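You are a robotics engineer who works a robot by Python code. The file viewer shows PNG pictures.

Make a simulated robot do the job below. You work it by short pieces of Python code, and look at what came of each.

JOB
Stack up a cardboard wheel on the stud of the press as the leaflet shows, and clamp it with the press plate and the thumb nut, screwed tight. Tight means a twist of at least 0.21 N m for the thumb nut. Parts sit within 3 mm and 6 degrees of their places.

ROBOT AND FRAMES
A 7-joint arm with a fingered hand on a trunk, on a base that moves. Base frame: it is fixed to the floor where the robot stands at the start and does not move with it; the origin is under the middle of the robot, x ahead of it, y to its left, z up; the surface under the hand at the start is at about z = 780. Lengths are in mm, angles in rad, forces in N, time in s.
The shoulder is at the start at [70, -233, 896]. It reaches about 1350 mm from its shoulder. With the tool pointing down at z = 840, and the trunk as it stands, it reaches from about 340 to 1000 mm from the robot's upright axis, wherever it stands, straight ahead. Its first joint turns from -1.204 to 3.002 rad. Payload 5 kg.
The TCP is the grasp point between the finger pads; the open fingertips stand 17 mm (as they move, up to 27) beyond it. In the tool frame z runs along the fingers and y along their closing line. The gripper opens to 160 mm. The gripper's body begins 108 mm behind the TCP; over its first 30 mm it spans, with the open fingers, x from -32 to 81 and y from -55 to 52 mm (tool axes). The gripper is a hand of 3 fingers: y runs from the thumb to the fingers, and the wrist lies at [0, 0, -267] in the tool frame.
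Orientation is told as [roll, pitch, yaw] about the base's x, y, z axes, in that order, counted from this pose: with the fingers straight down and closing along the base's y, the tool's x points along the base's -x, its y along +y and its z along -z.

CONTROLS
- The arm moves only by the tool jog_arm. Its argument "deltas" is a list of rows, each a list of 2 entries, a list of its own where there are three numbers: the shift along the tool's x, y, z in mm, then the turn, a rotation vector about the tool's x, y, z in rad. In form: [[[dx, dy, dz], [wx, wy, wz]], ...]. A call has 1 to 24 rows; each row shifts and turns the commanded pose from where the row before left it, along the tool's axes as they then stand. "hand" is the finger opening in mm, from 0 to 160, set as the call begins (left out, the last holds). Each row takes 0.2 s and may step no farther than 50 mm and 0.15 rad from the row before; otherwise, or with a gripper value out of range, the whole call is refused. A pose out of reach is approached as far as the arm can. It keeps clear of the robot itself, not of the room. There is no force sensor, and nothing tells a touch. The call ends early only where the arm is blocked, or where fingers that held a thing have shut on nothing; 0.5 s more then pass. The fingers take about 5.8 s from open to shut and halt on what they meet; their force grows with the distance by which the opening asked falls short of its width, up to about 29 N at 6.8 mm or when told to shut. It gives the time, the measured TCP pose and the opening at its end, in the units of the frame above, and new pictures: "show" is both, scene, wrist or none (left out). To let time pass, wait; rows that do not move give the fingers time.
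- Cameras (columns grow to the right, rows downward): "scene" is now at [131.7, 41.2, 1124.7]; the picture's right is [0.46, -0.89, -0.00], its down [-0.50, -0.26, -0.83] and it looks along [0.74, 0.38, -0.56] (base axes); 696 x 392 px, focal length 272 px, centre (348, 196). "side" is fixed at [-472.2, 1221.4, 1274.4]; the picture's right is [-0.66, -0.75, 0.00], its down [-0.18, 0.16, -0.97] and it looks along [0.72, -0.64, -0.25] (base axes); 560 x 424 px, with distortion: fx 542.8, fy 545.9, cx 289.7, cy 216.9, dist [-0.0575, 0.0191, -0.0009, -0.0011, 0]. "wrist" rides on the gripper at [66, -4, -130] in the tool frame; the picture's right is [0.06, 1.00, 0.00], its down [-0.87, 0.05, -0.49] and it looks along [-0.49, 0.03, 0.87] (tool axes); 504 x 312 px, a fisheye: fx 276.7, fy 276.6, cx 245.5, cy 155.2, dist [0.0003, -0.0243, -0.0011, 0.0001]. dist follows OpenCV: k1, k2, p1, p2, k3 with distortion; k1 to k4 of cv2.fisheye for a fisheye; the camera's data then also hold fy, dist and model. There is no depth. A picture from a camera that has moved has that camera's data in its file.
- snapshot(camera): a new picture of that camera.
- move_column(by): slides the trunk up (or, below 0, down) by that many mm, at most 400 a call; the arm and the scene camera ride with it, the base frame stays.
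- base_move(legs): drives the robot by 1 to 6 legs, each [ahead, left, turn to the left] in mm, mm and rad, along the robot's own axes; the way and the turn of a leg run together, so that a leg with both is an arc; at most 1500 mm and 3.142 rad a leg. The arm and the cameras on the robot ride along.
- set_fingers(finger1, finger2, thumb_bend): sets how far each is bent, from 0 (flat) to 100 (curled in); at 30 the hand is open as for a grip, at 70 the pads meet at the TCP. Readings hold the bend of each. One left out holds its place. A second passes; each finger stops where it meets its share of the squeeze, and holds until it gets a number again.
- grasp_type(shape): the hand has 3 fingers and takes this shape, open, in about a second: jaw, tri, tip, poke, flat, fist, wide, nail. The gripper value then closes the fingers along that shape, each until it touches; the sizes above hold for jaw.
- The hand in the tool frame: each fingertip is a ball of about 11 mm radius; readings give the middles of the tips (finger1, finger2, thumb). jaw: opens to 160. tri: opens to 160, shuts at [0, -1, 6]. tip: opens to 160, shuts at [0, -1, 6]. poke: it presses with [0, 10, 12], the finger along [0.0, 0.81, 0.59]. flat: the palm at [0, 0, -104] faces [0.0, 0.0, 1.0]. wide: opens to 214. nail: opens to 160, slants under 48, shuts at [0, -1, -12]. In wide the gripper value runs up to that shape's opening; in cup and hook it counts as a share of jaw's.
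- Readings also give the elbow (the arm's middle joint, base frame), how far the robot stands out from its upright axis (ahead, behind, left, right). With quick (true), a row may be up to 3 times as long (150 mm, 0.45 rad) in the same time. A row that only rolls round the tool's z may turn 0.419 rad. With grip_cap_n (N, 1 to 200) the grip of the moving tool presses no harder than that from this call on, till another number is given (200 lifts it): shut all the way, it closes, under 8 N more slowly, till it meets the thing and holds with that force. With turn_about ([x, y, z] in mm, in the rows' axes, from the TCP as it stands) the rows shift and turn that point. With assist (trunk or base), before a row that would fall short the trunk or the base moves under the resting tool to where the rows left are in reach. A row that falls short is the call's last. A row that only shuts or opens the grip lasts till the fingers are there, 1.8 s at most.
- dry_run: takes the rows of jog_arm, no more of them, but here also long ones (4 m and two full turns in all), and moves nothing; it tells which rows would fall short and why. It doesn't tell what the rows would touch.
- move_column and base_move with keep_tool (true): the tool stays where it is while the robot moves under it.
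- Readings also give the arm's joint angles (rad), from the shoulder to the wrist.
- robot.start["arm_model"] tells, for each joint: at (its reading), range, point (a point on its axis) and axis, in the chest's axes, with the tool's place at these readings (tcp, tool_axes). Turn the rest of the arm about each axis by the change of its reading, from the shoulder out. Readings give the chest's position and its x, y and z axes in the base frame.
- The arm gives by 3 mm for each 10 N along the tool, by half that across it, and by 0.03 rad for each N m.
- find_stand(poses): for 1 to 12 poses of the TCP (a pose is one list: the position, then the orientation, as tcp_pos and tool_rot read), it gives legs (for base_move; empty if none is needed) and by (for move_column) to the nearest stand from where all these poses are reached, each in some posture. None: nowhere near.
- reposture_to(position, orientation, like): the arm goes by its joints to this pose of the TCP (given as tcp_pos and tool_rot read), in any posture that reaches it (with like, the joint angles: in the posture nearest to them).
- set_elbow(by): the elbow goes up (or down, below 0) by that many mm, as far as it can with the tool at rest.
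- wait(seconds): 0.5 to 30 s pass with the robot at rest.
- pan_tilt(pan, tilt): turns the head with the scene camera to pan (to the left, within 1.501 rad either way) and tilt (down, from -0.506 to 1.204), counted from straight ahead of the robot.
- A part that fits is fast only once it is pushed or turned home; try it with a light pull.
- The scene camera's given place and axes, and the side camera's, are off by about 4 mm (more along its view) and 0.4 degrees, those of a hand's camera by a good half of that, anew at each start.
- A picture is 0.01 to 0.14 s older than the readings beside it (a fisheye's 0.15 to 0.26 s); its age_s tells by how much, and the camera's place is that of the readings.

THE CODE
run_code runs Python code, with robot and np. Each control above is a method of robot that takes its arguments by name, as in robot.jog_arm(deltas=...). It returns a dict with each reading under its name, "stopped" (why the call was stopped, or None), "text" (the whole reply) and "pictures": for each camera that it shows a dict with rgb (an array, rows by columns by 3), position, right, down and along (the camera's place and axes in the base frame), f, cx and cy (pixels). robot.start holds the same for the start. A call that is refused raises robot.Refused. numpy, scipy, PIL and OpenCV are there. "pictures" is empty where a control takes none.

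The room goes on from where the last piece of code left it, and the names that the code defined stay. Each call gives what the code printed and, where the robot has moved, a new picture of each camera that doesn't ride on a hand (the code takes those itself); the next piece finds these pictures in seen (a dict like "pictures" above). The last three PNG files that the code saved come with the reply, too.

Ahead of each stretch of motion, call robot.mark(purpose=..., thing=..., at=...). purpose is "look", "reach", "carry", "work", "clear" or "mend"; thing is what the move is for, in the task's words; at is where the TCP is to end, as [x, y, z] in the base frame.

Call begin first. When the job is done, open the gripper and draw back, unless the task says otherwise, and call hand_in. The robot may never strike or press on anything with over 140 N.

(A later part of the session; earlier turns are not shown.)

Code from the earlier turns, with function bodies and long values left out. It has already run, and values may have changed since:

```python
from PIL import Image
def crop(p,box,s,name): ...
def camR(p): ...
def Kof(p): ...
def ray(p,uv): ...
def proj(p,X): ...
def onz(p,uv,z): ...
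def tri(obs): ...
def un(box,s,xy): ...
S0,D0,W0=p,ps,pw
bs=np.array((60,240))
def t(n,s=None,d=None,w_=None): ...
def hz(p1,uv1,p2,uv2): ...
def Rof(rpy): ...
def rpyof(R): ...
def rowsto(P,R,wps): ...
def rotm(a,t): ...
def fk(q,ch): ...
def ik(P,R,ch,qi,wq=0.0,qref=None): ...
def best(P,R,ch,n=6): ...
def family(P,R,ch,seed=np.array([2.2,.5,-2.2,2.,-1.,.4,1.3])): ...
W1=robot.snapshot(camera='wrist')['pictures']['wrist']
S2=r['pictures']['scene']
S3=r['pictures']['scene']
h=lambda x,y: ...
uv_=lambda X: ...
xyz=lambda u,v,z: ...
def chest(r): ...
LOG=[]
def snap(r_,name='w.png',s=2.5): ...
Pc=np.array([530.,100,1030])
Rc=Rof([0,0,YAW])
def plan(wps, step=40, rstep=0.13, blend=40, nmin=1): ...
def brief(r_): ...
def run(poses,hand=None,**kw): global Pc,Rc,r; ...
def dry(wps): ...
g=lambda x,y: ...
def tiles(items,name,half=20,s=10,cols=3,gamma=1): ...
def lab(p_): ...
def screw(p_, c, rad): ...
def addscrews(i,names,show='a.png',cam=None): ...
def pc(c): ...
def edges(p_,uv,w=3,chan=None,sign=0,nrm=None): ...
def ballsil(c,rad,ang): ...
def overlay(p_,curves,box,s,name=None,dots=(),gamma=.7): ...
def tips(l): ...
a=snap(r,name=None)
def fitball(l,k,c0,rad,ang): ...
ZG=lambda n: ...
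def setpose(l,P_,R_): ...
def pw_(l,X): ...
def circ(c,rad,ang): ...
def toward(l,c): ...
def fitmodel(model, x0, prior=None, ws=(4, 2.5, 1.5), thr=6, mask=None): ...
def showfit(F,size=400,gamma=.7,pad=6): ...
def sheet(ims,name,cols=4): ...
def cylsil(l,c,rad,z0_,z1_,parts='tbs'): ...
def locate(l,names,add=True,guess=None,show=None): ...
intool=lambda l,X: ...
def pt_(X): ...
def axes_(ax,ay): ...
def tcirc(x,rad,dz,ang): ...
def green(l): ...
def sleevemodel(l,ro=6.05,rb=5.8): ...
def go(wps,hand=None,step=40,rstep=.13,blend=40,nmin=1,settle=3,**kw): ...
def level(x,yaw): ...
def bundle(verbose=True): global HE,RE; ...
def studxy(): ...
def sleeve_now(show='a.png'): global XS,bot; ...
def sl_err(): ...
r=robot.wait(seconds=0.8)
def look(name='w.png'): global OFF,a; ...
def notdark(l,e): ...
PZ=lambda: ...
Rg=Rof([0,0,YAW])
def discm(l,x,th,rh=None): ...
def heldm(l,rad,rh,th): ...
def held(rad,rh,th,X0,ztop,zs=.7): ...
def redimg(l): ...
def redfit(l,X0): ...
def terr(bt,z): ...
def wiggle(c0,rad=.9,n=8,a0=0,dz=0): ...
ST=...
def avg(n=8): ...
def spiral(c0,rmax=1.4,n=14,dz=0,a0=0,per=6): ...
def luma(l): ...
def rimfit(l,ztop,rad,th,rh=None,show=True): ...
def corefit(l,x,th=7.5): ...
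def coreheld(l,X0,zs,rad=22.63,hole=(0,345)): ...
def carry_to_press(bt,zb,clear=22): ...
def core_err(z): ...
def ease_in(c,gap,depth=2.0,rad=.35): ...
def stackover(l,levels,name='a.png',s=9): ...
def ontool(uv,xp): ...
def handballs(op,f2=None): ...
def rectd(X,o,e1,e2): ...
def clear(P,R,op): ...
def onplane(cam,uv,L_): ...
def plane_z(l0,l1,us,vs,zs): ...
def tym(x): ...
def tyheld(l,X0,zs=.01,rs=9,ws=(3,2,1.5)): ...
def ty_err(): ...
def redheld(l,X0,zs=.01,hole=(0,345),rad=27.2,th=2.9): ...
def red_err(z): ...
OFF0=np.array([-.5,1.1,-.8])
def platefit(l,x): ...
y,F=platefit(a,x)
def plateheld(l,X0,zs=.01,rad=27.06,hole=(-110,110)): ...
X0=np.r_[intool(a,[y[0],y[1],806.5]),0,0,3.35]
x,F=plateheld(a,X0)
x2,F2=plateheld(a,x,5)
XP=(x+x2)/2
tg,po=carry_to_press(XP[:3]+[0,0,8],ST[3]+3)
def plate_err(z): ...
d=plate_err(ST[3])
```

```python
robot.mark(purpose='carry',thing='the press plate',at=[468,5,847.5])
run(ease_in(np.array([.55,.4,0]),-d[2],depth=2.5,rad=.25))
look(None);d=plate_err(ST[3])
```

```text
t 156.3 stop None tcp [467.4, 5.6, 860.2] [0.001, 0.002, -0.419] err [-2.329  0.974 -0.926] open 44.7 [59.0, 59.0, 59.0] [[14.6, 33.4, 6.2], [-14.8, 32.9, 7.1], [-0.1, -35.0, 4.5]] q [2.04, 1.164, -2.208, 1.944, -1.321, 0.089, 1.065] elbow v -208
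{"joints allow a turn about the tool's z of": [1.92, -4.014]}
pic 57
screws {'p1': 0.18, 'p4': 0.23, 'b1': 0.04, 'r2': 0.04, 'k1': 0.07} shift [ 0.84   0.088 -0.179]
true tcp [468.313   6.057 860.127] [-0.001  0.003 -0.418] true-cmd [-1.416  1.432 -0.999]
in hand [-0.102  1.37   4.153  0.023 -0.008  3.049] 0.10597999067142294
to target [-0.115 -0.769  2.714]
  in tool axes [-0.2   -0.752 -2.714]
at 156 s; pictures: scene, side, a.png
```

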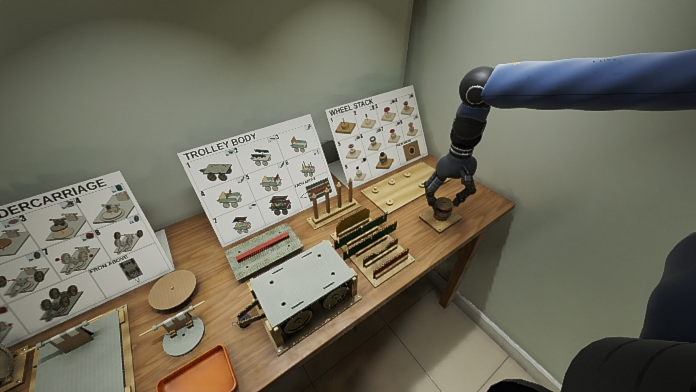

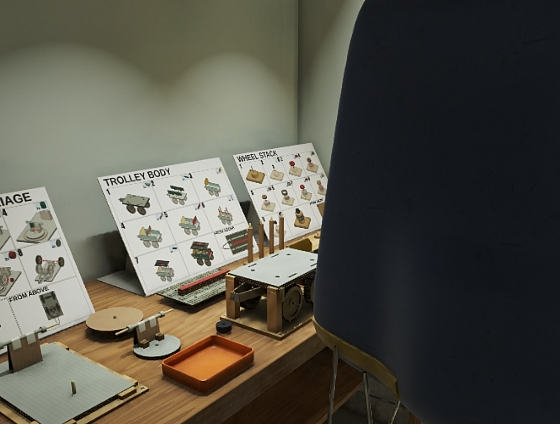

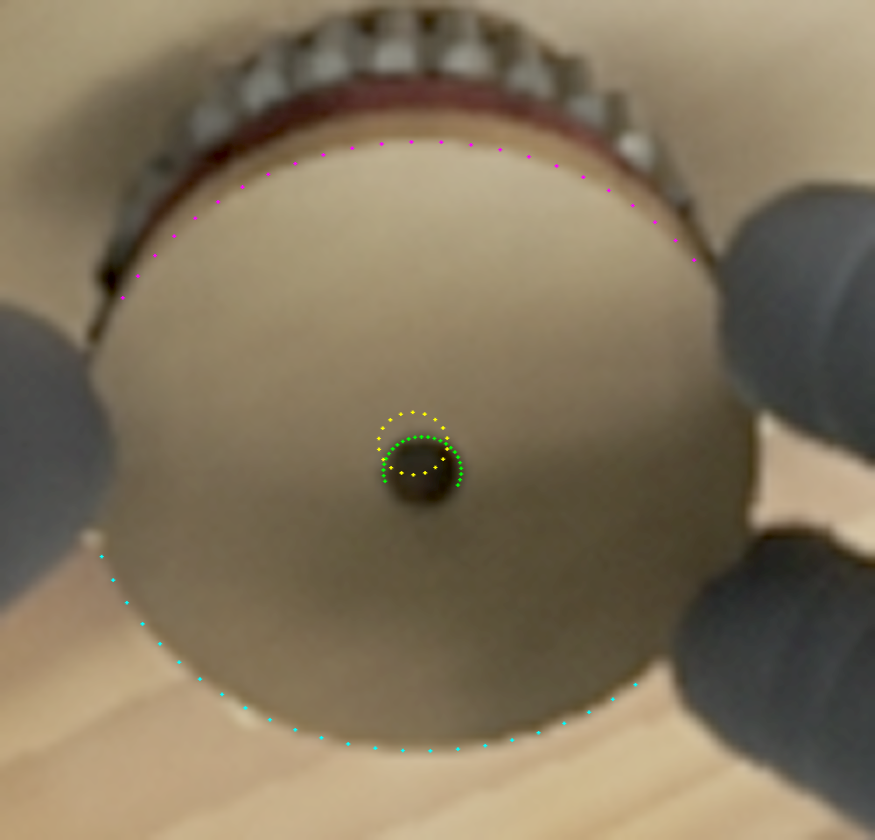

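```python
go([(np.r_[Pc[:2]+[0,-.5],847.5],None)],step=4,settle=2)
look(None);d=plate_err(835)
if abs(d[2])<1.3:
    robot.mark(purpose='clear',thing='the press plate',at=[469,4,890])
    run([(Pc,Rc)],hand=58);look()
N0,N1=LOG[40],LOG[44]
X_,e=tri([(N0['cam'],g(94,145)),(N1['cam'],g(399,104))]);print('nut',X_,uv_(X_),e)
NUT,F,e=fitmodel(lambda x:sum([cylsil(l,x[:2],x[4],x[2],x[3],'tb') for l in (N0,N1)],[])+[(l,pw_(l,circ([x[0],x[1],x[3]],x[5],np.arange(0,360,20.)))) for l in (N0,N1)],[*X_[:2],X_[2]-12,X_[2],15,2.8],ws=(3,2,1.5));print(NUT,e)
sheet(showfit(F,400,pad=10,gamma=.5),'b.png',2)
tiles([(N0,g(104,142)),(N1,g(399,104)),(S3,h(386,450)),(D0,un(bs,5,(819,430))),(S2,(688,305)),(W1,h(243,298))],'a.png',half=20,s=10,gamma=.5)
```

```text
t 158.0 stop None tcp [468.9, 5.1, 847.4] [0.001, 0.002, -0.419] err [-0.829  0.974 -0.1  ] open 44.5 [59.0, 59.0, 59.0] [[14.6, 33.4, 6.2], [-14.8, 32.9, 7.1], [-0.1, -35.0, 4.5]] q [2.019, 1.164, -2.208, 1.939, -1.304, 0.077, 1.061] elbow v -208
{"joints allow a turn about the tool's z of": [1.92, -4.014]}
pic 58
screws {'p1': 0.17, 'p3': 0.29, 'p4': 0.2, 'b1': 0.1, 'r2': 0.16, 'k1': 0.15} shift [-0.159  0.521  0.317]
true tcp [468.837   5.659 848.355] [ 0.001  0.002 -0.417] true-cmd [-0.892  1.534  0.855]
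in hand [-0.07   1.196  4.153  0.007  0.001  3.241] 0.12809537541118357
to target [-0.549 -0.239 -1.202]
  in tool axes [ 0.402 -0.442  1.203]
t 159.2 stop None tcp [469.3, 5.8, 846.9] [0.001, 0.002, -0.419] err [-0.429  1.674 -0.6  ] open 56.7 [56.0, 56.0, 56.0] [[15.0, 38.3, 6.9], [-14.7, 39.0, 7.2], [0.1, -40.3, 4.7]] q [2.018, 1.162, -2.208, 1.937, -1.302, 0.077, 1.063] elbow v -208
{"joints allow a turn about the tool's z of": [1.92, -4.014]}
pic 59
screws {'p1': 0.2, 'p3': 0.2, 'p4': 0.16, 'b1': 0.13, 'r2': 0.16, 'k1': 0.1} shift [-0.078  0.123  0.241]
true tcp [469.472   6.261 847.315] [-0.     0.003 -0.417] true-cmd [-0.257  2.136 -0.185]
nut [362.619 655.494 795.121] [499.806 557.995 795.121] [array([-0.  , -0.08]), array([0.  , 0.07])]
[361.679 654.574 776.377 794.197  15.339   2.672] 0.20550444501978166
at 159 s; pictures: scene, side, w.png, b.png, a.png
```

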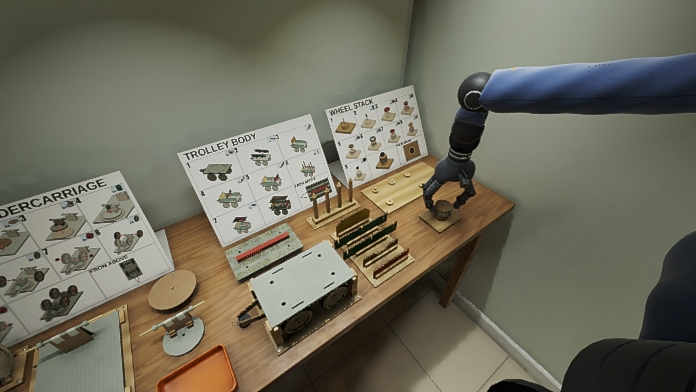

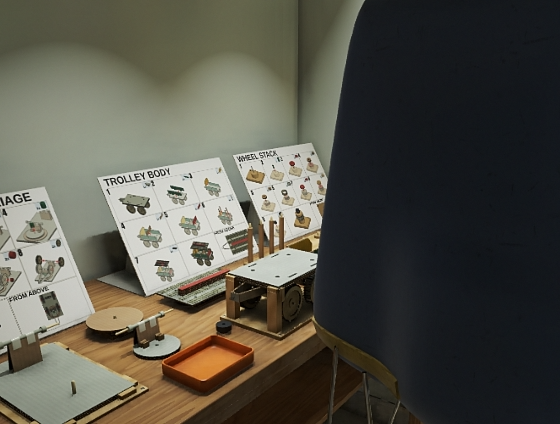

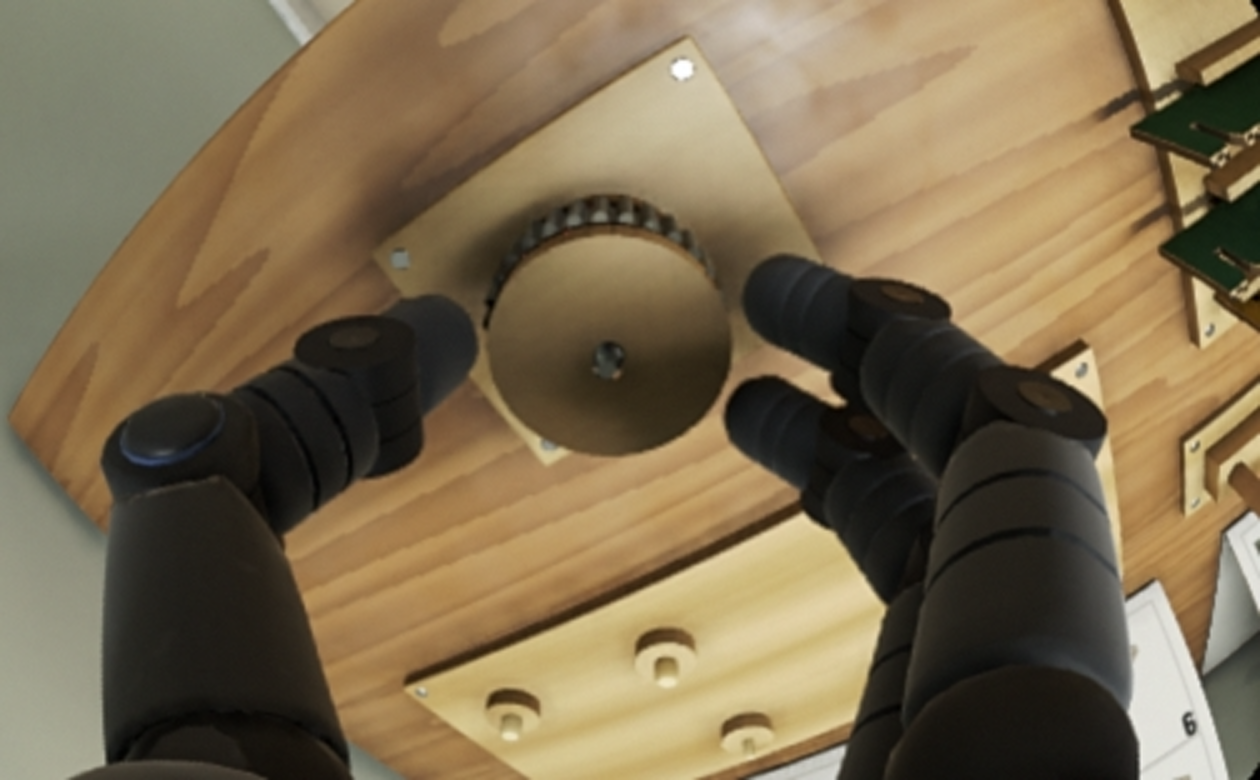

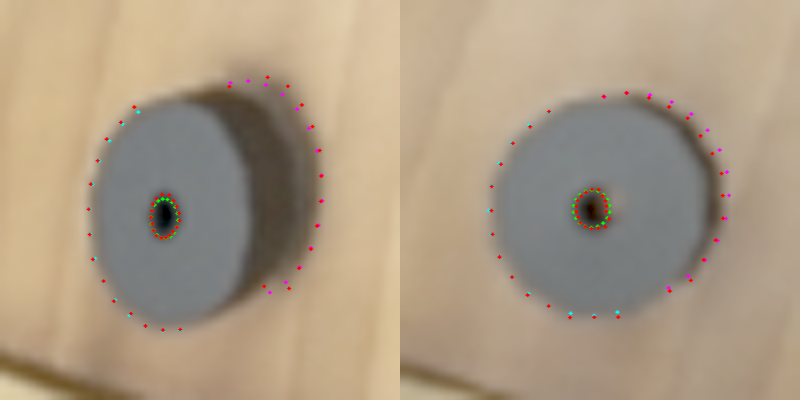

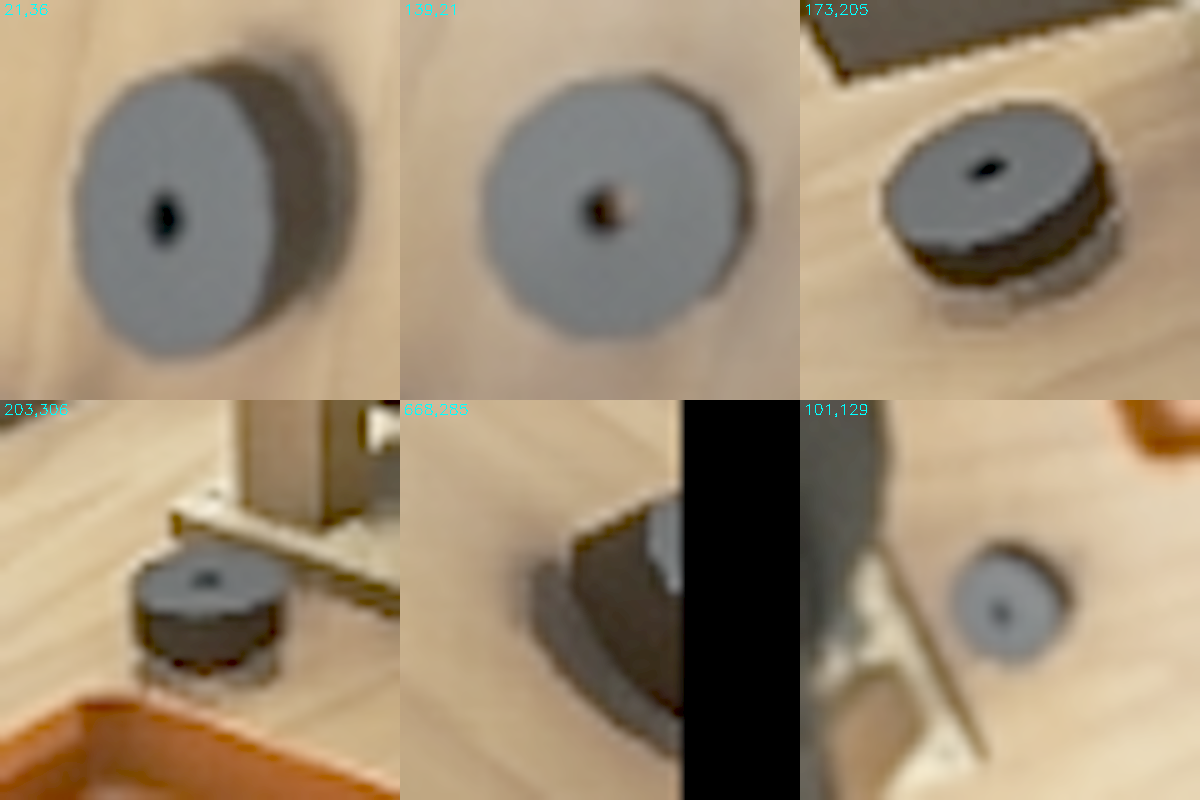

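```python
overlay(N1,[],(20,5,200,135),7,'a.png',gamma=.6)
Image.fromarray(np.hstack([overlay(S3,[],(150,145,250,245),7,gamma=.55),overlay(D0,[],(210,255,310,355),7,gamma=.55)])).save('b.png')
```

```text
at 159 s; pictures: a.png, b.png
```

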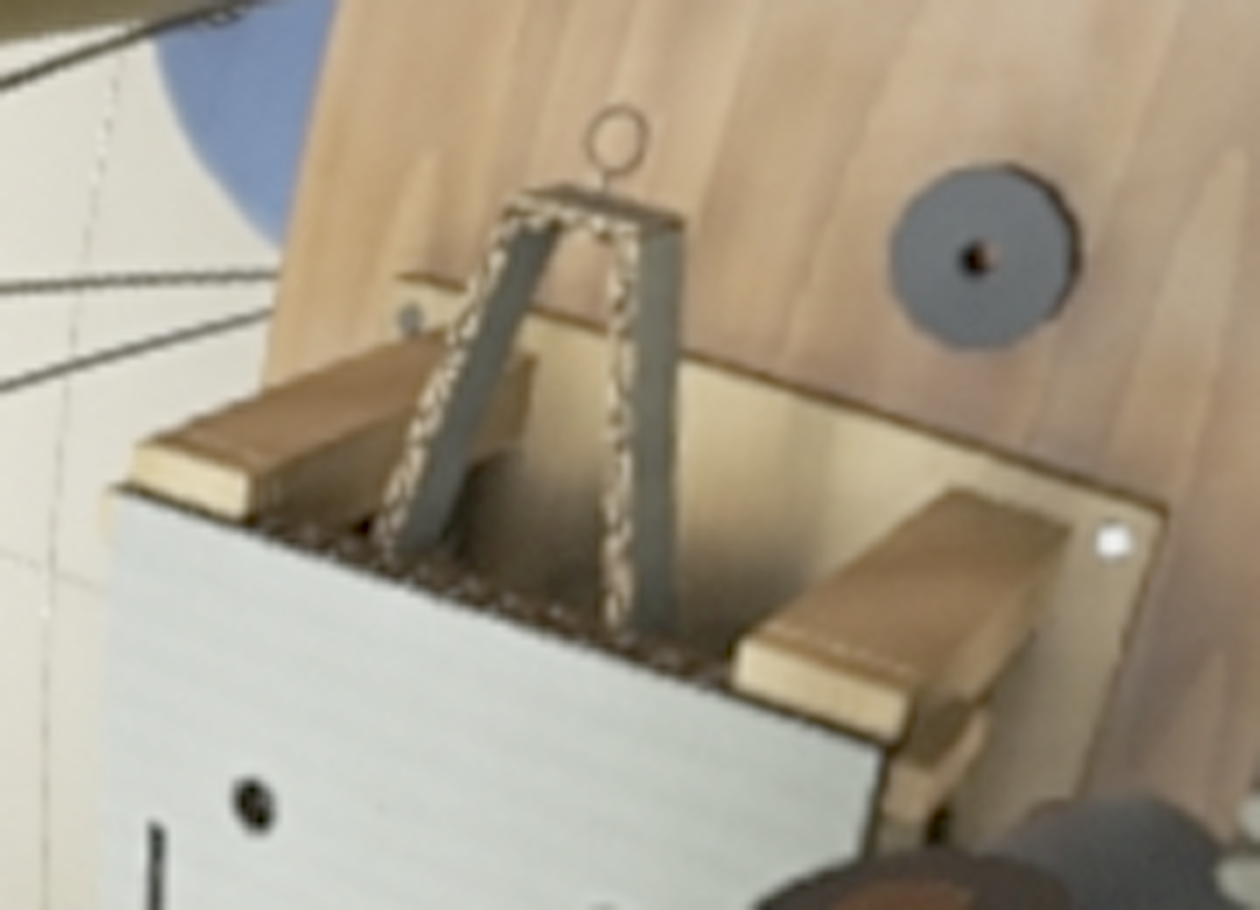

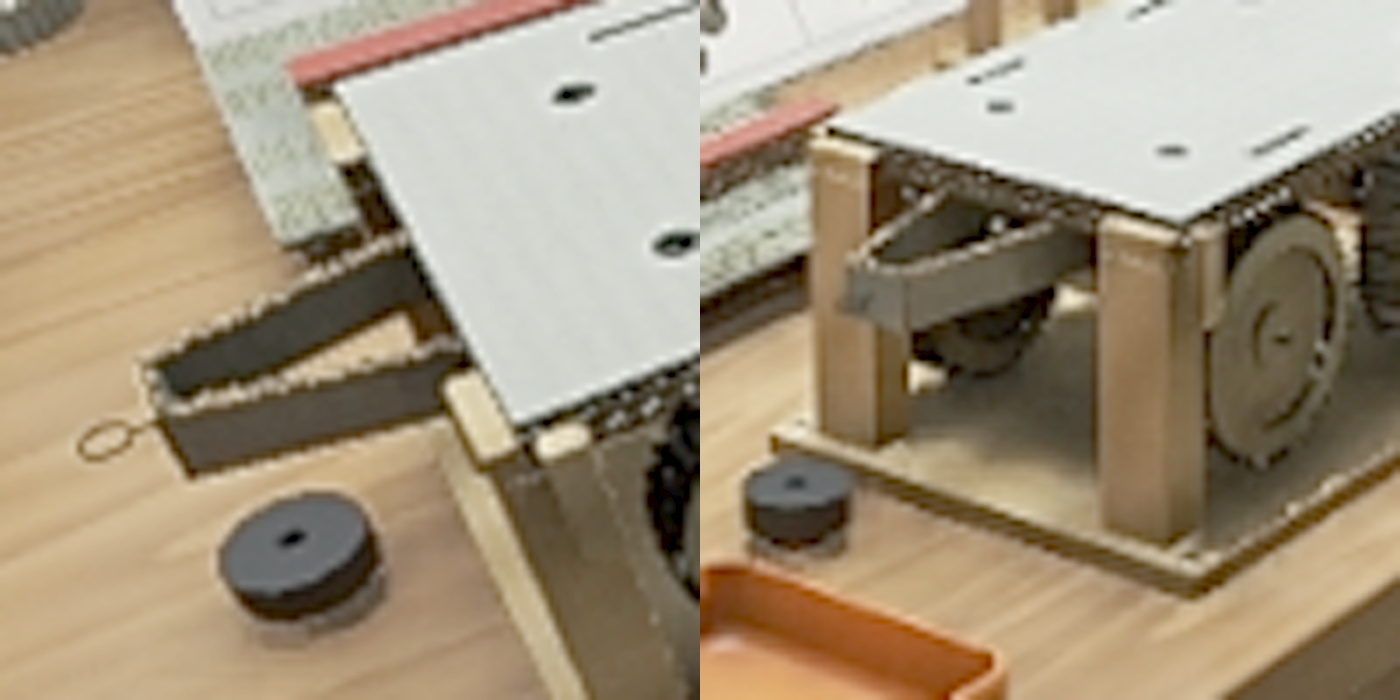

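```python
n1=lambda x,y:un(np.array((20,5)),7,(x,y));s3=lambda x,y:un(np.array((150,145)),7,(x,y))
for n,c1,c2 in [('nut',(978,258),(290,538)),('loop',(617,140),(104,441)),('tipfar',(638,228),(138,360)),('tipnear',(508,205),(163,416)),('deckfar',(882,757),(333,88)),('decknear',(118,492),(512,428)),('post in',(742,638),(337,163)),('post out',(910,695),(309,108)),('hole',(253,806),(676,244))]:
    X_,e=tri([(N1['cam'],n1(*c1)),(S3,s3(*c2))]);print(n,uv_(X_),e)
for n,c,z_ in [('leg far',(632,630),874),('leg near',(378,540),874),('tip bottom',(682,225),858),('base corner',(1165,515),786),('base corner2',(397,280),786),('post foot',(955,490),786),('post foot2',(1072,525),786)]:print(n,uv_(onz(N1['cam'],n1(*c),z_)))
X_,e=tri([(N0['cam'],g(234,42)),(N1['cam'],g(612,40))]);print('axle end',uv_(X_),e)
print('tray',uv_(onz(S3,[h(305,495),h(338,600)],802)),'bogie',uv_(onz(S3,[h(195,483),h(264,462)],788)))
```

```text
nut [500.782 556.988 797.893] [array([-0.19,  1.27]), array([-0.88,  0.59])]
loop [463.786 572.601 866.291] [array([-0.17,  1.36]), array([-1.01,  0.57])]
tipfar [473.916 562.845 873.716] [array([-0.27,  2.06]), array([-1.41,  0.83])]
tipnear [453.505 561.502 874.223] [array([-0.22,  1.85]), array([-1.34,  0.8 ])]
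deckfar [529.083 510.192 886.043] [array([-0.11,  0.75]), array([-0.34,  0.32])]
decknear [398.583 510.    886.201] [array([-0.14,  1.12]), array([-0.76,  0.66])]
post in [505.411 516.755 882.073] [array([-0.27,  1.79]), array([-0.91,  0.78])]
post out [529.922 516.944 882.26 ] [array([-0.28,  1.82]), array([-0.87,  0.76])]
hole [431.472 469.066 887.176] [array([-0.15,  1.01]), array([-0.52,  0.59])]
leg far [486.005 510.74  874.   ]
leg near [441.79 511.31 874.  ]
tip bottom [473.049 563.145 858.   ]
base corner [542.771 523.441 786.   ]
base corner2 [383.098 522.331 786.   ]
post foot [505.456 515.419 786.   ]
post foot2 [527.617 516.215 786.   ]
axle end [581.001 617.881 829.552] [array([-0.  ,  0.07]), array([ 0.01, -0.06])]
tray [[474.286 611.406 802.   ]
 [373.725 605.473 802.   ]] bogie [[551.157 682.446 788.   ]
 [545.567 637.673 788.   ]]
at 159 s; pictures: none, as the robot has not moved
```

```python
def handballs(op):
    B=[];s=(op-36.5)/2
    def cap(p1,p2,r1,r2,n=10):
        for t_ in np.linspace(0,1,n):B.append([*(np.array(p1)*(1-t_)+np.array(p2)*t_),r1*(1-t_)+r2*t_])
    ch_=[(0,-30-s,5.2),(0,-40-s*.8,-18),(0,-62-s*.38,-53-s*.3),(0,-38,-116)]
    for i,rr in enumerate([(11.5,12),(12,13),(13,14)]):cap(ch_[i],ch_[i+1],*rr)
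    B+=[[*ch_[1],14],[*ch_[2],16]]
    for x_ in (15,-15):
        ch_=[(x_,29+s,6),(x_,45+s*.9,-14),(x_,59+s*.53,-51-s*.27),(x_,36,-116)]
        for i,rr in enumerate([(10.3,10.5),(11,11.5),(12,12.5)]):cap(ch_[i],ch_[i+1],*rr)
        B+=[[*ch_[1],13],[*ch_[2],14]]
    for z_ in (-135,-150):cap((0,-22,z_),(0,20,z_),33,33,4)
    cap((0,0,-175),(0,0,-230),36,40,5);B.append([0,0,-267,52]);cap((71,-4,-141),(75,-4,-148),15,15,2)
    return np.array(B)
def prism(poly,z0_,z1_):
    poly=np.array(poly,float)
    def f(X):
        P2=X[:,:2];dm=np.full(len(X),1e9);sg=[]
        for i in range(len(poly)):
            a_,b_=poly[i],poly[(i+1)%len(poly)];e_=b_-a_;t_=np.clip((P2-a_)@e_/(e_@e_),0,1);dm=np.minimum(dm,np.linalg.norm(P2-a_-t_[:,None]*e_,axis=1));sg.append((P2-a_)@[e_[1],-e_[0]]>0)
        ins=np.all(sg,0)|~np.any(sg,0);dm[ins]=0
        return np.hypot(dm,np.maximum(0,np.maximum(z0_-X[:,2],X[:,2]-z1_)))
    return f
box=lambda u0,u1,v0,v1,z0_,z1_:prism([(u0,v0),(u1,v0),(u1,v1),(u0,v1)],z0_,z1_)
cyl=lambda u,v,r_,z0_,z1_:prism([(u+r_*np.cos(t_),v+r_*np.sin(t_)) for t_ in np.arange(10)*np.pi/5],z0_,z1_)
OB=dict(bar=prism([(453.5,562.5),(474,563),(486,511),(442,511)],858,874),loop=cyl(463.8,572.6,6,865,867),post=box(505,530,495,517,786,883),post2=box(398,424,495,517,786,883),side=box(529,537,490,507,860,883),deck=box(398,529,250,510,878,886),base=box(383,543,240,523.5,770,786),axle=box(578,584,617,760,826,833),tray=box(372,478,606,750,770,803),bogie=cyl(551,682,47,770,790),sup=box(560,600,635,725,780,836),roof=box(613,730,335,541,790,806))
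def clr(P,R,B,names=False):
    X_=uv_(P+B[:,:3]@R.T);o={k:(f(X_)-B[:,3]).min() for k,f in OB.items()}
    return sorted([(round(v,1),k) for k,v in o.items()])[:3] if names else min(o.values())
NC=xyz(500,557.5,795);B=handballs(30)
for lean in (0,.05,.1,.15,.2,.3):
    out=[]
    for yaw in np.arange(-np.pi,np.pi,.04):
        for sg in ((1,-1) if lean else (1,)):
            R_=Rof([0,0,yaw])@rotm([0,1,0],sg*lean);P_=NC+[0,0,-2.7]-R_@[0,2.7,5.7];out.append((clr(P_,R_,B),yaw,sg,P_,R_))
    for half_ in (lambda y_:y_>0,lambda y_:y_<=0):
        b=max([o for o in out if half_(o[1])],key=lambda o:o[0]);print(lean,'yaw',round(b[1],2),b[2],clr(b[3],b[4],B,True))
```

```text
0 yaw 1.22 1 [(np.float64(-5.4), 'loop'), (np.float64(-4.4), 'bar'), (np.float64(4.0), 'tray')]
0 yaw -1.66 1 [(np.float64(-1.4), 'loop'), (np.float64(-0.3), 'bar'), (np.float64(1.3), 'post')]
0.05 yaw 0.98 1 [(np.float64(-4.7), 'post'), (np.float64(-4.5), 'loop'), (np.float64(-1.9), 'side')]
0.05 yaw -1.58 -1 [(np.float64(-1.2), 'loop'), (np.float64(-0.3), 'bar'), (np.float64(5.3), 'base')]
0.1 yaw 0.98 1 [(np.float64(-2.8), 'post'), (np.float64(-2.3), 'loop'), (np.float64(0.3), 'tray')]
0.1 yaw -1.74 -1 [(np.float64(-0.1), 'loop'), (np.float64(0.4), 'post'), (np.float64(3.3), 'base')]
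0.15 yaw 1.02 1 [(np.float64(-1.0), 'loop'), (np.float64(-0.7), 'tray'), (np.float64(0.9), 'post')]
0.15 yaw -1.74 -1 [(np.float64(1.5), 'post'), (np.float64(1.7), 'loop'), (np.float64(3.8), 'base')]
0.2 yaw 0.98 1 [(np.float64(-0.5), 'tray'), (np.float64(0.5), 'post'), (np.float64(2.8), 'base')]
0.2 yaw -1.7 -1 [(np.float64(3.0), 'loop'), (np.float64(4.0), 'post'), (np.float64(4.8), 'base')]
0.3 yaw 0.94 1 [(np.float64(0.3), 'tray'), (np.float64(0.8), 'post'), (np.float64(2.1), 'base')]
0.3 yaw -1.66 -1 [(np.float64(6.5), 'base'), (np.float64(7.0), 'loop'), (np.float64(7.7), 'post')]
at 159 s; pictures: none, as the robot has not moved
```

```python
B=handballs(31)
for lean in (0,.1,.2,.3):
  for xo in (-7.9,7.9):
    out=[];axis=np.array([15*np.sign(xo),45.8,0]);axis/=np.linalg.norm(axis)
    for yaw in np.arange(-np.pi,np.pi,.04):
        R_=Rof([0,0,yaw])@rotm(axis,np.sign(xo)*lean);P_=NC+[0,0,-2.3]-R_@[xo,.7,5.7];out.append((clr(P_,R_,B),yaw,P_,R_))
    b=max(out,key=lambda o:o[0]);print(lean,xo,'yaw',round(b[1],2),clr(b[2],b[3],B,True))
print('free places for the upright grip')
for u_,v_ in [(510,570),(515,575),(520,580),(525,585),(530,590),(520,590),(530,575)]:
    print(u_,v_,[(yaw,round(clr(xyz(u_,v_,792.5)-Rof([0,0,yaw])@[0,2.7,5.7],Rof([0,0,yaw]),B)),round(clr(xyz(u_,v_,792.5)-Rof([0,0,yaw])@[-7.9,.7,5.7],Rof([0,0,yaw]),B))) for yaw in (-1.7,-1.85,-2.0,-2.15)])
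```

```text
0 -7.9 yaw -1.86 [(np.float64(1.0), 'post'), (np.float64(1.2), 'loop'), (np.float64(6.2), 'base')]
0 7.9 yaw 0.98 [(np.float64(-1.0), 'loop'), (np.float64(0.3), 'post'), (np.float64(1.0), 'tray')]
0.1 -7.9 yaw -1.82 [(np.float64(4.1), 'loop'), (np.float64(4.2), 'post'), (np.float64(6.8), 'base')]
0.1 7.9 yaw 0.9 [(np.float64(1.2), 'post'), (np.float64(2.3), 'side'), (np.float64(2.9), 'tray')]
0.2 -7.9 yaw -1.78 [(np.float64(7.5), 'base'), (np.float64(7.6), 'loop'), (np.float64(7.6), 'post')]
0.2 7.9 yaw 0.86 [(np.float64(3.3), 'post'), (np.float64(4.7), 'tray'), (np.float64(5.3), 'side')]
0.3 -7.9 yaw -1.7 [(np.float64(9.0), 'base'), (np.float64(10.1), 'loop'), (np.float64(11.9), 'tray')]
0.3 7.9 yaw 0.9 [(np.float64(3.2), 'tray'), (np.float64(7.3), 'base'), (np.float64(7.7), 'post')]
free places for the upright grip
510 570 [(-1.7, 0, 5), (-1.85, 6, 2), (-2.0, 2, 2), (-2.15, -6, 2)]
515 575 [(-1.7, 3, 3), (-1.85, 3, 2), (-2.0, 1, 3), (-2.15, 1, 7)]
520 580 [(-1.7, 4, 3), (-1.85, 2, 4), (-2.0, 2, 7), (-2.15, 5, 11)]
525 585 [(-1.7, 3, 5), (-1.85, 4, 8), (-2.0, 6, 11), (-2.15, 9, 15)]
530 590 [(-1.7, 5, 9), (-1.85, 7, 12), (-2.0, 10, 15), (-2.15, 13, 18)]
520 590 [(-1.7, -2, 1), (-1.85, -1, 4), (-2.0, 2, 7), (-2.15, 5, 11)]
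530 575 [(-1.7, 6, 11), (-1.85, 10, 12), (-2.0, 11, 15), (-2.15, 12, 17)]
at 159 s; pictures: none, as the robot has not moved
```

```python
B=handballs(32);out=[]
for lean in (.28,.32):
  for roll in (0,.03,.06):
    for yaw in np.arange(-1.9,-1.5,.02):
        R_=Rof([0,0,yaw])@rotm([0,1,0],-lean)@rotm([1,0,0],-roll);P_=NC-R_@[0,2.7,5.7];P_[2]+=791-(P_+R_@[15,21,6])[2];out.append((clr(P_,R_,B),yaw,lean,roll,P_,R_))
    b=max([o for o in out if o[2]==lean and o[3]==roll],key=lambda o:o[0]);print(b[1:4],clr(b[4],b[5],B,True),(b[4]+np.array([[15,21,6],[-15,21,6],[0,-22,5.2]])@b[5].T)[:,2])
b=max([o for o in out if o[2]==.32 and o[3]==.03],key=lambda o:o[0]);PN,RN=b[4],b[5]
for dv_ in [(0,5,10),(2,12,25),(4,20,40),(6,35,70),(10,45,110)]:print(dv_,clr(PN+xyz(*dv_),RN,B,True))
wps=[(Pc+[0,0,45],None),(xyz(510,40,975),Rof([0,0,.9])),(xyz(545,300,985),Rof([0,0,2.8])),(xyz(535,590,975),Rof([0,0,4.35])),(PN+xyz(10,45,110),RN)]
dry(wps+[(PN,None),(xyz(530,582,799),Rof([0,0,-2.05]))])
q,e=ik(PN,RN,chest(r),np.array([1.83,0,-2.05,2.1,-1.03,0,-2.6]),wq=1);print(q,e)
q,e=ik(PN+xyz(10,45,110),RN,chest(r),q,wq=1);print(q,e)
```

```text
(np.float64(-1.6599999999999997), 0.28, 0) [(np.float64(6.6), 'loop'), (np.float64(7.3), 'post'), (np.float64(8.1), 'base')] [791.    799.291 795.914]
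(np.float64(-1.6599999999999997), 0.28, 0.03) [(np.float64(7.6), 'loop'), (np.float64(7.6), 'post'), (np.float64(8.4), 'base')] [791.    799.291 794.674]
(np.float64(-1.6399999999999997), 0.28, 0.06) [(np.float64(8.6), 'loop'), (np.float64(8.8), 'post'), (np.float64(8.9), 'base')] [791.    799.291 793.435]
(np.float64(-1.6599999999999997), 0.32, 0) [(np.float64(8.2), 'post'), (np.float64(8.6), 'loop'), (np.float64(9.1), 'base')] [791.    800.437 796.478]
(np.float64(-1.6399999999999997), 0.32, 0.03) [(np.float64(9.1), 'loop'), (np.float64(9.4), 'post'), (np.float64(9.6), 'base')] [791.    800.437 795.253]
(np.float64(-1.6199999999999997), 0.32, 0.06) [(np.float64(9.9), 'loop'), (np.float64(10.1), 'base'), (np.float64(10.3), 'post')] [791.    800.437 794.029]
(0, 5, 10) [(np.float64(12.5), 'loop'), (np.float64(14.3), 'post'), (np.float64(18.9), 'bar')]
(2, 12, 25) [(np.float64(8.2), 'loop'), (np.float64(16.3), 'bar'), (np.float64(21.1), 'tray')]
(4, 20, 40) [(np.float64(5.8), 'loop'), (np.float64(19.1), 'bar'), (np.float64(26.2), 'tray')]
(6, 35, 70) [(np.float64(14.0), 'loop'), (np.float64(26.8), 'bar'), (np.float64(41.0), 'sup')]
(10, 45, 110) [(np.float64(41.1), 'loop'), (np.float64(46.3), 'bar'), (np.float64(60.3), 'post')]
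would fall short: row 6, 7 (row 6: the arm would meet the robot's body; short by 70.0 mm and 0.733 rad; another posture of the arm reaches the last pose; with assist the robot looks for a place from which the rows are in reach)
fingertips at the last pose, as now bent (base frame): [[427.0, 682.0, 791.0], [414.0, 656.0, 791.0], [350.0, 706.0, 793.0]]
[ 1.899 -0.217 -2.069  1.986 -1.222  0.222 -2.631] 0.0018983296861317556
[ 2.036 -0.228 -1.915  1.955 -1.293  0.401 -2.653] 0.0009856914451857014
at 159 s; pictures: scene, side
```

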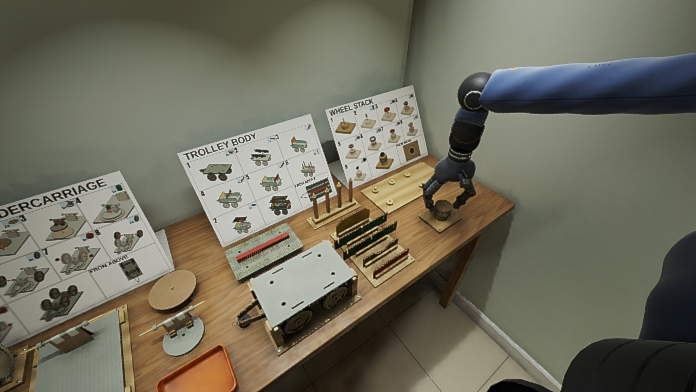

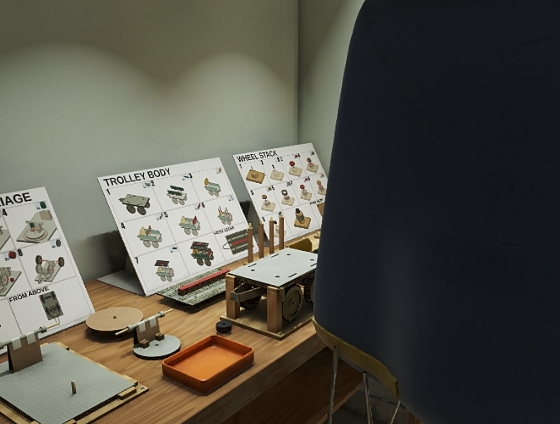

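```python
def nutpose(yaw,lean,roll):
    R_=Rof([0,0,yaw])@rotm([0,1,0],-lean)@rotm([1,0,0],-roll);P_=NC-R_@[0,2.7,5.7];P_[2]+=791-(P_+R_@[15,21,6])[2];return P_,R_
for cfg in [(-1.64,.32,.03),(-1.64,.28,.06),(-1.66,.24,.06),(-1.66,.2,.06)]:
    P_,R_=nutpose(*cfg);print(cfg,clr(P_,R_,B,True))
    dry(wps[:4]+[(P_+xyz(*d_),R_) for d_ in [(10,45,110),(6,38,70),(2,24,40),(0,14,25),(0,5,10),(0,0,0)]]+[(xyz(530,582,799),Rof([0,0,-2.05]))])
```

```text
(-1.64, 0.32, 0.03) [(np.float64(9.1), 'loop'), (np.float64(9.4), 'post'), (np.float64(9.6), 'base')]
every row is in reach
fingertips at the last pose, as now bent (base frame): [[428.0, 682.0, 791.0], [414.0, 655.0, 791.0], [350.0, 706.0, 793.0]]
(-1.64, 0.28, 0.06) [(np.float64(8.6), 'loop'), (np.float64(8.8), 'post'), (np.float64(8.9), 'base')]
every row is in reach
fingertips at the last pose, as now bent (base frame): [[428.0, 682.0, 791.0], [414.0, 656.0, 791.0], [350.0, 706.0, 793.0]]
(-1.66, 0.24, 0.06) [(np.float64(7.0), 'post'), (np.float64(7.2), 'loop'), (np.float64(7.7), 'base')]
every row is in reach
fingertips at the last pose, as now bent (base frame): [[428.0, 682.0, 791.0], [414.0, 655.0, 791.0], [350.0, 706.0, 793.0]]
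(-1.66, 0.2, 0.06) [(np.float64(5.5), 'loop'), (np.float64(6.0), 'post'), (np.float64(6.8), 'base')]
every row is in reach
fingertips at the last pose, as now bent (base frame): [[427.0, 682.0, 791.0], [414.0, 656.0, 791.0], [350.0, 706.0, 793.0]]
at 159 s; pictures: scene, side
```

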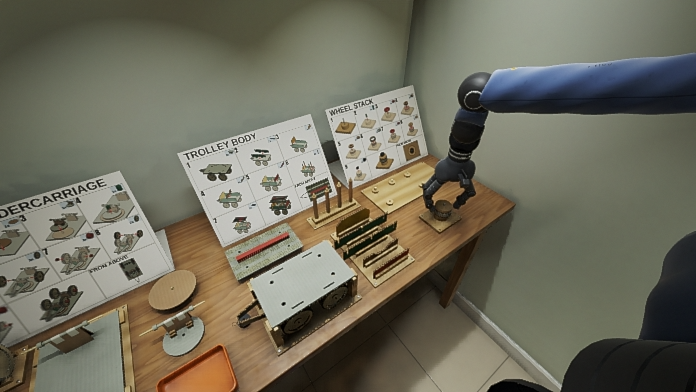

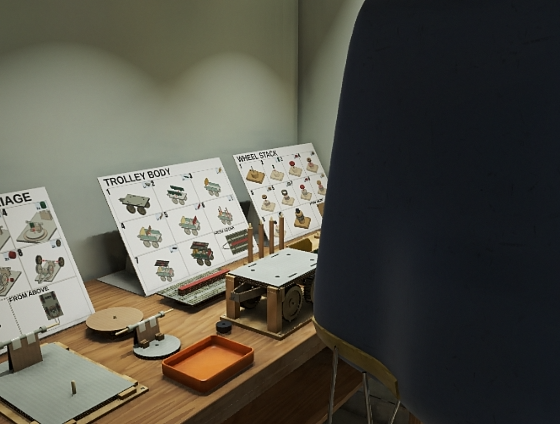

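```python
PN,RN=nutpose(-1.66,.25,.06)
wps=[(Pc+[0,0,45],None),(xyz(510,40,975),Rof([0,0,.9])),(xyz(545,300,985),Rof([0,0,2.8])),(xyz(535,585,975),Rof([0,0,4.3])),(PN+xyz(10,45,110),RN)]
po=plan(wps,step=45,rstep=.148,blend=80);print(len(po),min(clr(p_,r_,handballs(57)) for p_,r_ in po),np.min([clear(p_,r_,57) for p_,r_ in po],0))
robot.mark(purpose='reach',thing='the thumb nut',at=PN.tolist())
po+=[po[-1]]*3
run(po[:len(po)-24]);run(po[len(po)-24:],hand=32)
look()
```

```text
38 39.47190358364967 [237.3 232.5 258.6]
t 163.2 stop None tcp [475.9, 274.9, 979.6] [-0.001, 0.003, 1.78] err [-1.158  0.418 -0.056] open 57.1 [56.0, 56.0, 56.0] [[15.0, 38.3, 6.9], [-14.7, 39.0, 7.2], [0.1, -40.3, 4.7]] q [2.147, 0.78, -2.082, 2.164, -1.281, 0.274, -0.546] elbow v -123
{"joints allow a turn about the tool's z of": [3.491, -2.443]}
t 168.6 stop None tcp [356.9, 705.5, 910.8] [0.06, -0.25, -1.664] err [-2.817  2.716  1.506] open 31.0 [62.0, 62.0, 62.0] [[15.4, 27.1, 6.8], [-15.4, 26.2, 6.5], [0.2, -28.4, 5.0]] q [2.135, -0.22, -1.972, 2.028, -1.121, 0.374, -2.562] elbow v 350
{"joints allow a turn about the tool's z of": [5.585, -0.349]}
pic 60
true tcp [357.371 705.437 910.411] [ 0.061 -0.25  -1.664] true-cmd [-2.346  2.653  1.117]
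at 169 s; pictures: scene, side, w.png
```

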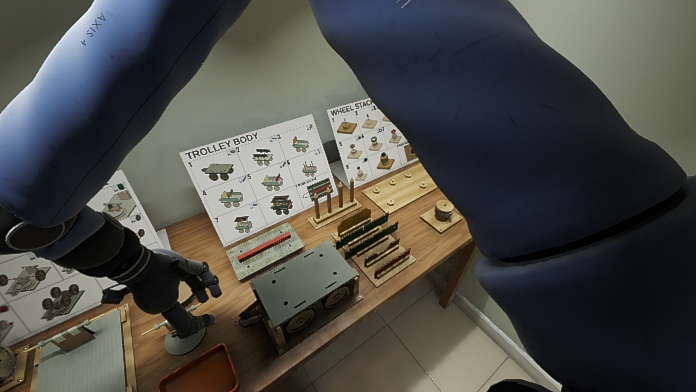

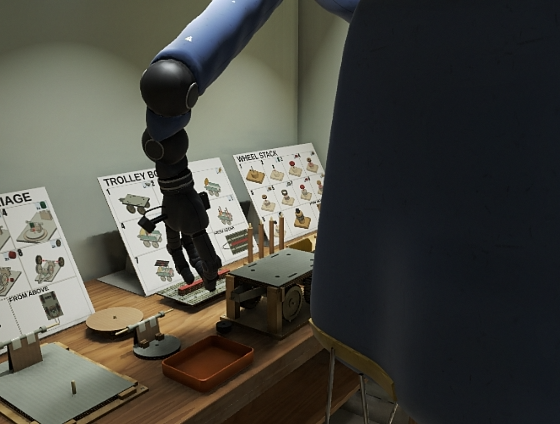

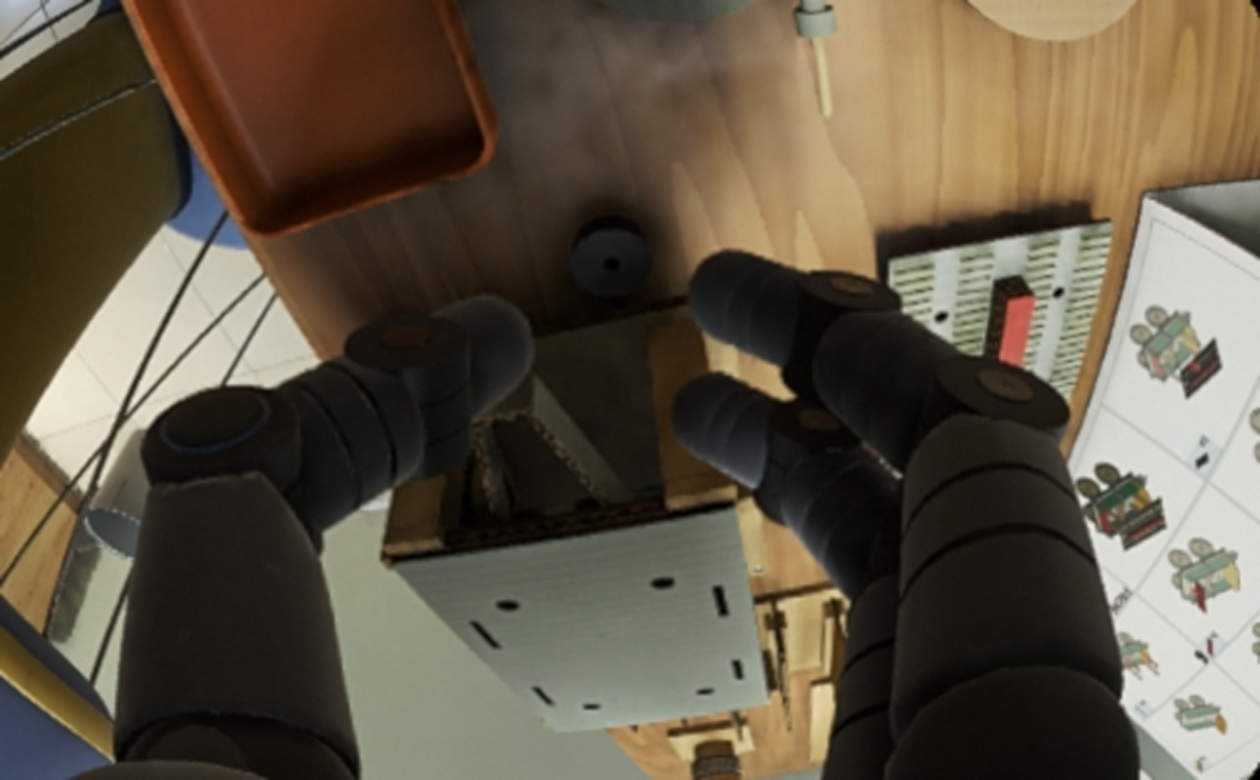

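```python
N2=a
X_,e=tri([(N0['cam'],g(94,145)),(N1['cam'],n1(978,258)),(N2['cam'],g(611,263))]);print('nut',uv_(X_),e)
for n,c1,c2 in [('tipfar',(638,228),(532,412)),('tipnear',(508,205),(473,423)),('deckfar',(882,757),(735,505)),('hole',(253,806),(508,605))]:
    Y_,e=tri([(N1['cam'],n1(*c1)),(N2['cam'],g(*c2))]);print(n,uv_(Y_),e)
print('tray',uv_(onz(a['cam'],[g(497,135),g(487,168),g(465,178),g(260,236)],802)))
print(clr(a['Pt'],a['Rt'],B,True))
for d_ in [(8,42,75),(6,36,50),(4,26,30),(2,14,15),(0,5,6),(0,0,0)]:print(d_,clr(PN+xyz(*d_),RN,B,True))
dry([(PN+xyz(*d_),RN) for d_ in [(8,42,75),(6,36,50),(4,26,30),(2,14,15),(0,5,6),(0,0,0)]]+[(xyz(530,582,799),Rof([0,0,-2.05]))])
```

```text
nut [499.316 557.588 794.832] [array([-0.19,  0.14]), array([-0.4 ,  0.12]), array([ 0.4 , -0.61])]
tipfar [473.759 565.073 875.719] [array([-0.8 , -0.04]), array([ 0.83, -0.57])]
tipnear [452.873 563.099 873.586] [array([-0.05, -0.  ]), array([ 0.05, -0.03])]
deckfar [527.551 509.072 882.819] [array([-0.75,  0.03]), array([ 0.67, -0.47])]
hole [429.643 468.549 884.71 ] [array([-0.21, -0.01]), array([ 0.19, -0.13])]
tray [[475.543 623.312 802.   ]
 [468.163 612.429 802.   ]
 [459.441 611.089 802.   ]
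 [372.83  615.477 802.   ]]
[(np.float64(42.1), 'loop'), (np.float64(48.5), 'bar'), (np.float64(62.4), 'post')]
(8, 42, 75) [(np.float64(21.6), 'loop'), (np.float64(34.4), 'bar'), (np.float64(38.2), 'sup')]
(6, 36, 50) [(np.float64(19.3), 'loop'), (np.float64(28.3), 'tray'), (np.float64(30.8), 'axle')]
(4, 26, 30) [(np.float64(12.3), 'tray'), (np.float64(17.0), 'loop'), (np.float64(27.0), 'bar')]
(2, 14, 15) [(np.float64(13.7), 'tray'), (np.float64(16.0), 'loop'), (np.float64(21.4), 'post')]
(0, 5, 6) [(np.float64(12.2), 'post'), (np.float64(12.5), 'loop'), (np.float64(15.7), 'base')]
(0, 0, 0) [(np.float64(7.3), 'post'), (np.float64(7.7), 'loop'), (np.float64(7.9), 'base')]
every row is in reach
fingertips at the last pose, as now bent (base frame): [[417.0, 688.0, 792.0], [402.0, 662.0, 791.0], [361.0, 700.0, 793.0]]
at 169 s; pictures: scene, side
```

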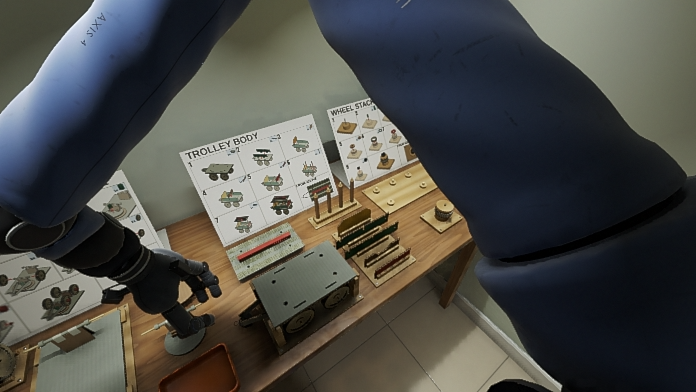

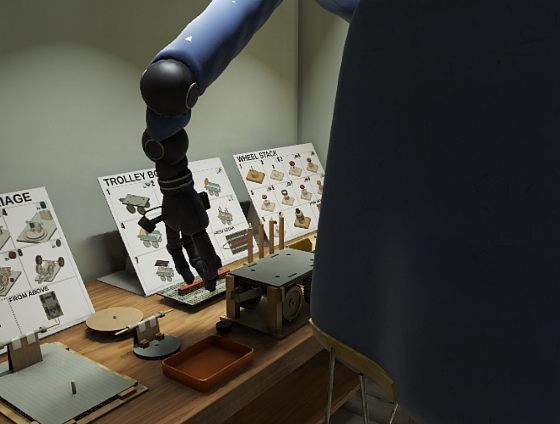

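```python
NC=X_.copy();PN,RN=nutpose(-1.66,.25,.06);o=np.array([-1.3,1.9,.2])
po=plan([(PN+xyz(*d_)-o,RN) for d_ in [(6,34,55),(3,21,31),(0,10,17)]],step=22,blend=12);print(min(clr(p_+o,r_,B) for p_,r_ in po))
run(po+[po[-1]]*3);look()
def bright(l,gm=.5): return dict(l,rgb=(255*(l['rgb']/255.)**gm).astype(np.uint8))
lb=bright(a)
y,F,e=fitmodel(lambda y:[(lb,pw_(a,circ([y[0],y[1],NC[2]],y[2],np.arange(0,360,10.)))),(lb,pw_(a,circ([y[0],y[1],NC[2]],y[3],np.arange(0,360,15.))))],[NC[0],NC[1],15,2.7],thr=3,ws=(3,2,1.5));print(y,y[:2]-NC[:2],e,clr(a['Pt'],a['Rt'],B,True));sheet(showfit(F,600,pad=25,gamma=1),'a.png',1)
```

```text
11.606223522957382
t 170.7 stop None tcp [357.4, 665.0, 816.3] [0.06, -0.25, -1.664] err [-0.996  0.532  0.206] open 31.0 [62.0, 62.0, 62.0] [[15.4, 27.1, 6.8], [-15.4, 26.2, 6.5], [0.2, -28.4, 5.0]] q [2.016, -0.223, -2.108, 2.058, -1.066, 0.209, -2.55] elbow v 341
{"joints allow a turn about the tool's z of": [5.585, -0.349]}
pic 61
true tcp [357.871 665.563 816.437] [ 0.059 -0.25  -1.663] true-cmd [-0.525  1.095  0.343]
[362.844 653.649  16.166   2.874] [ 0.612 -1.339] 0.284353856545576 [(np.float64(12.4), 'loop'), (np.float64(16.1), 'post'), (np.float64(18.9), 'tray')]
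at 171 s; pictures: scene, side, w.png, a.png
```

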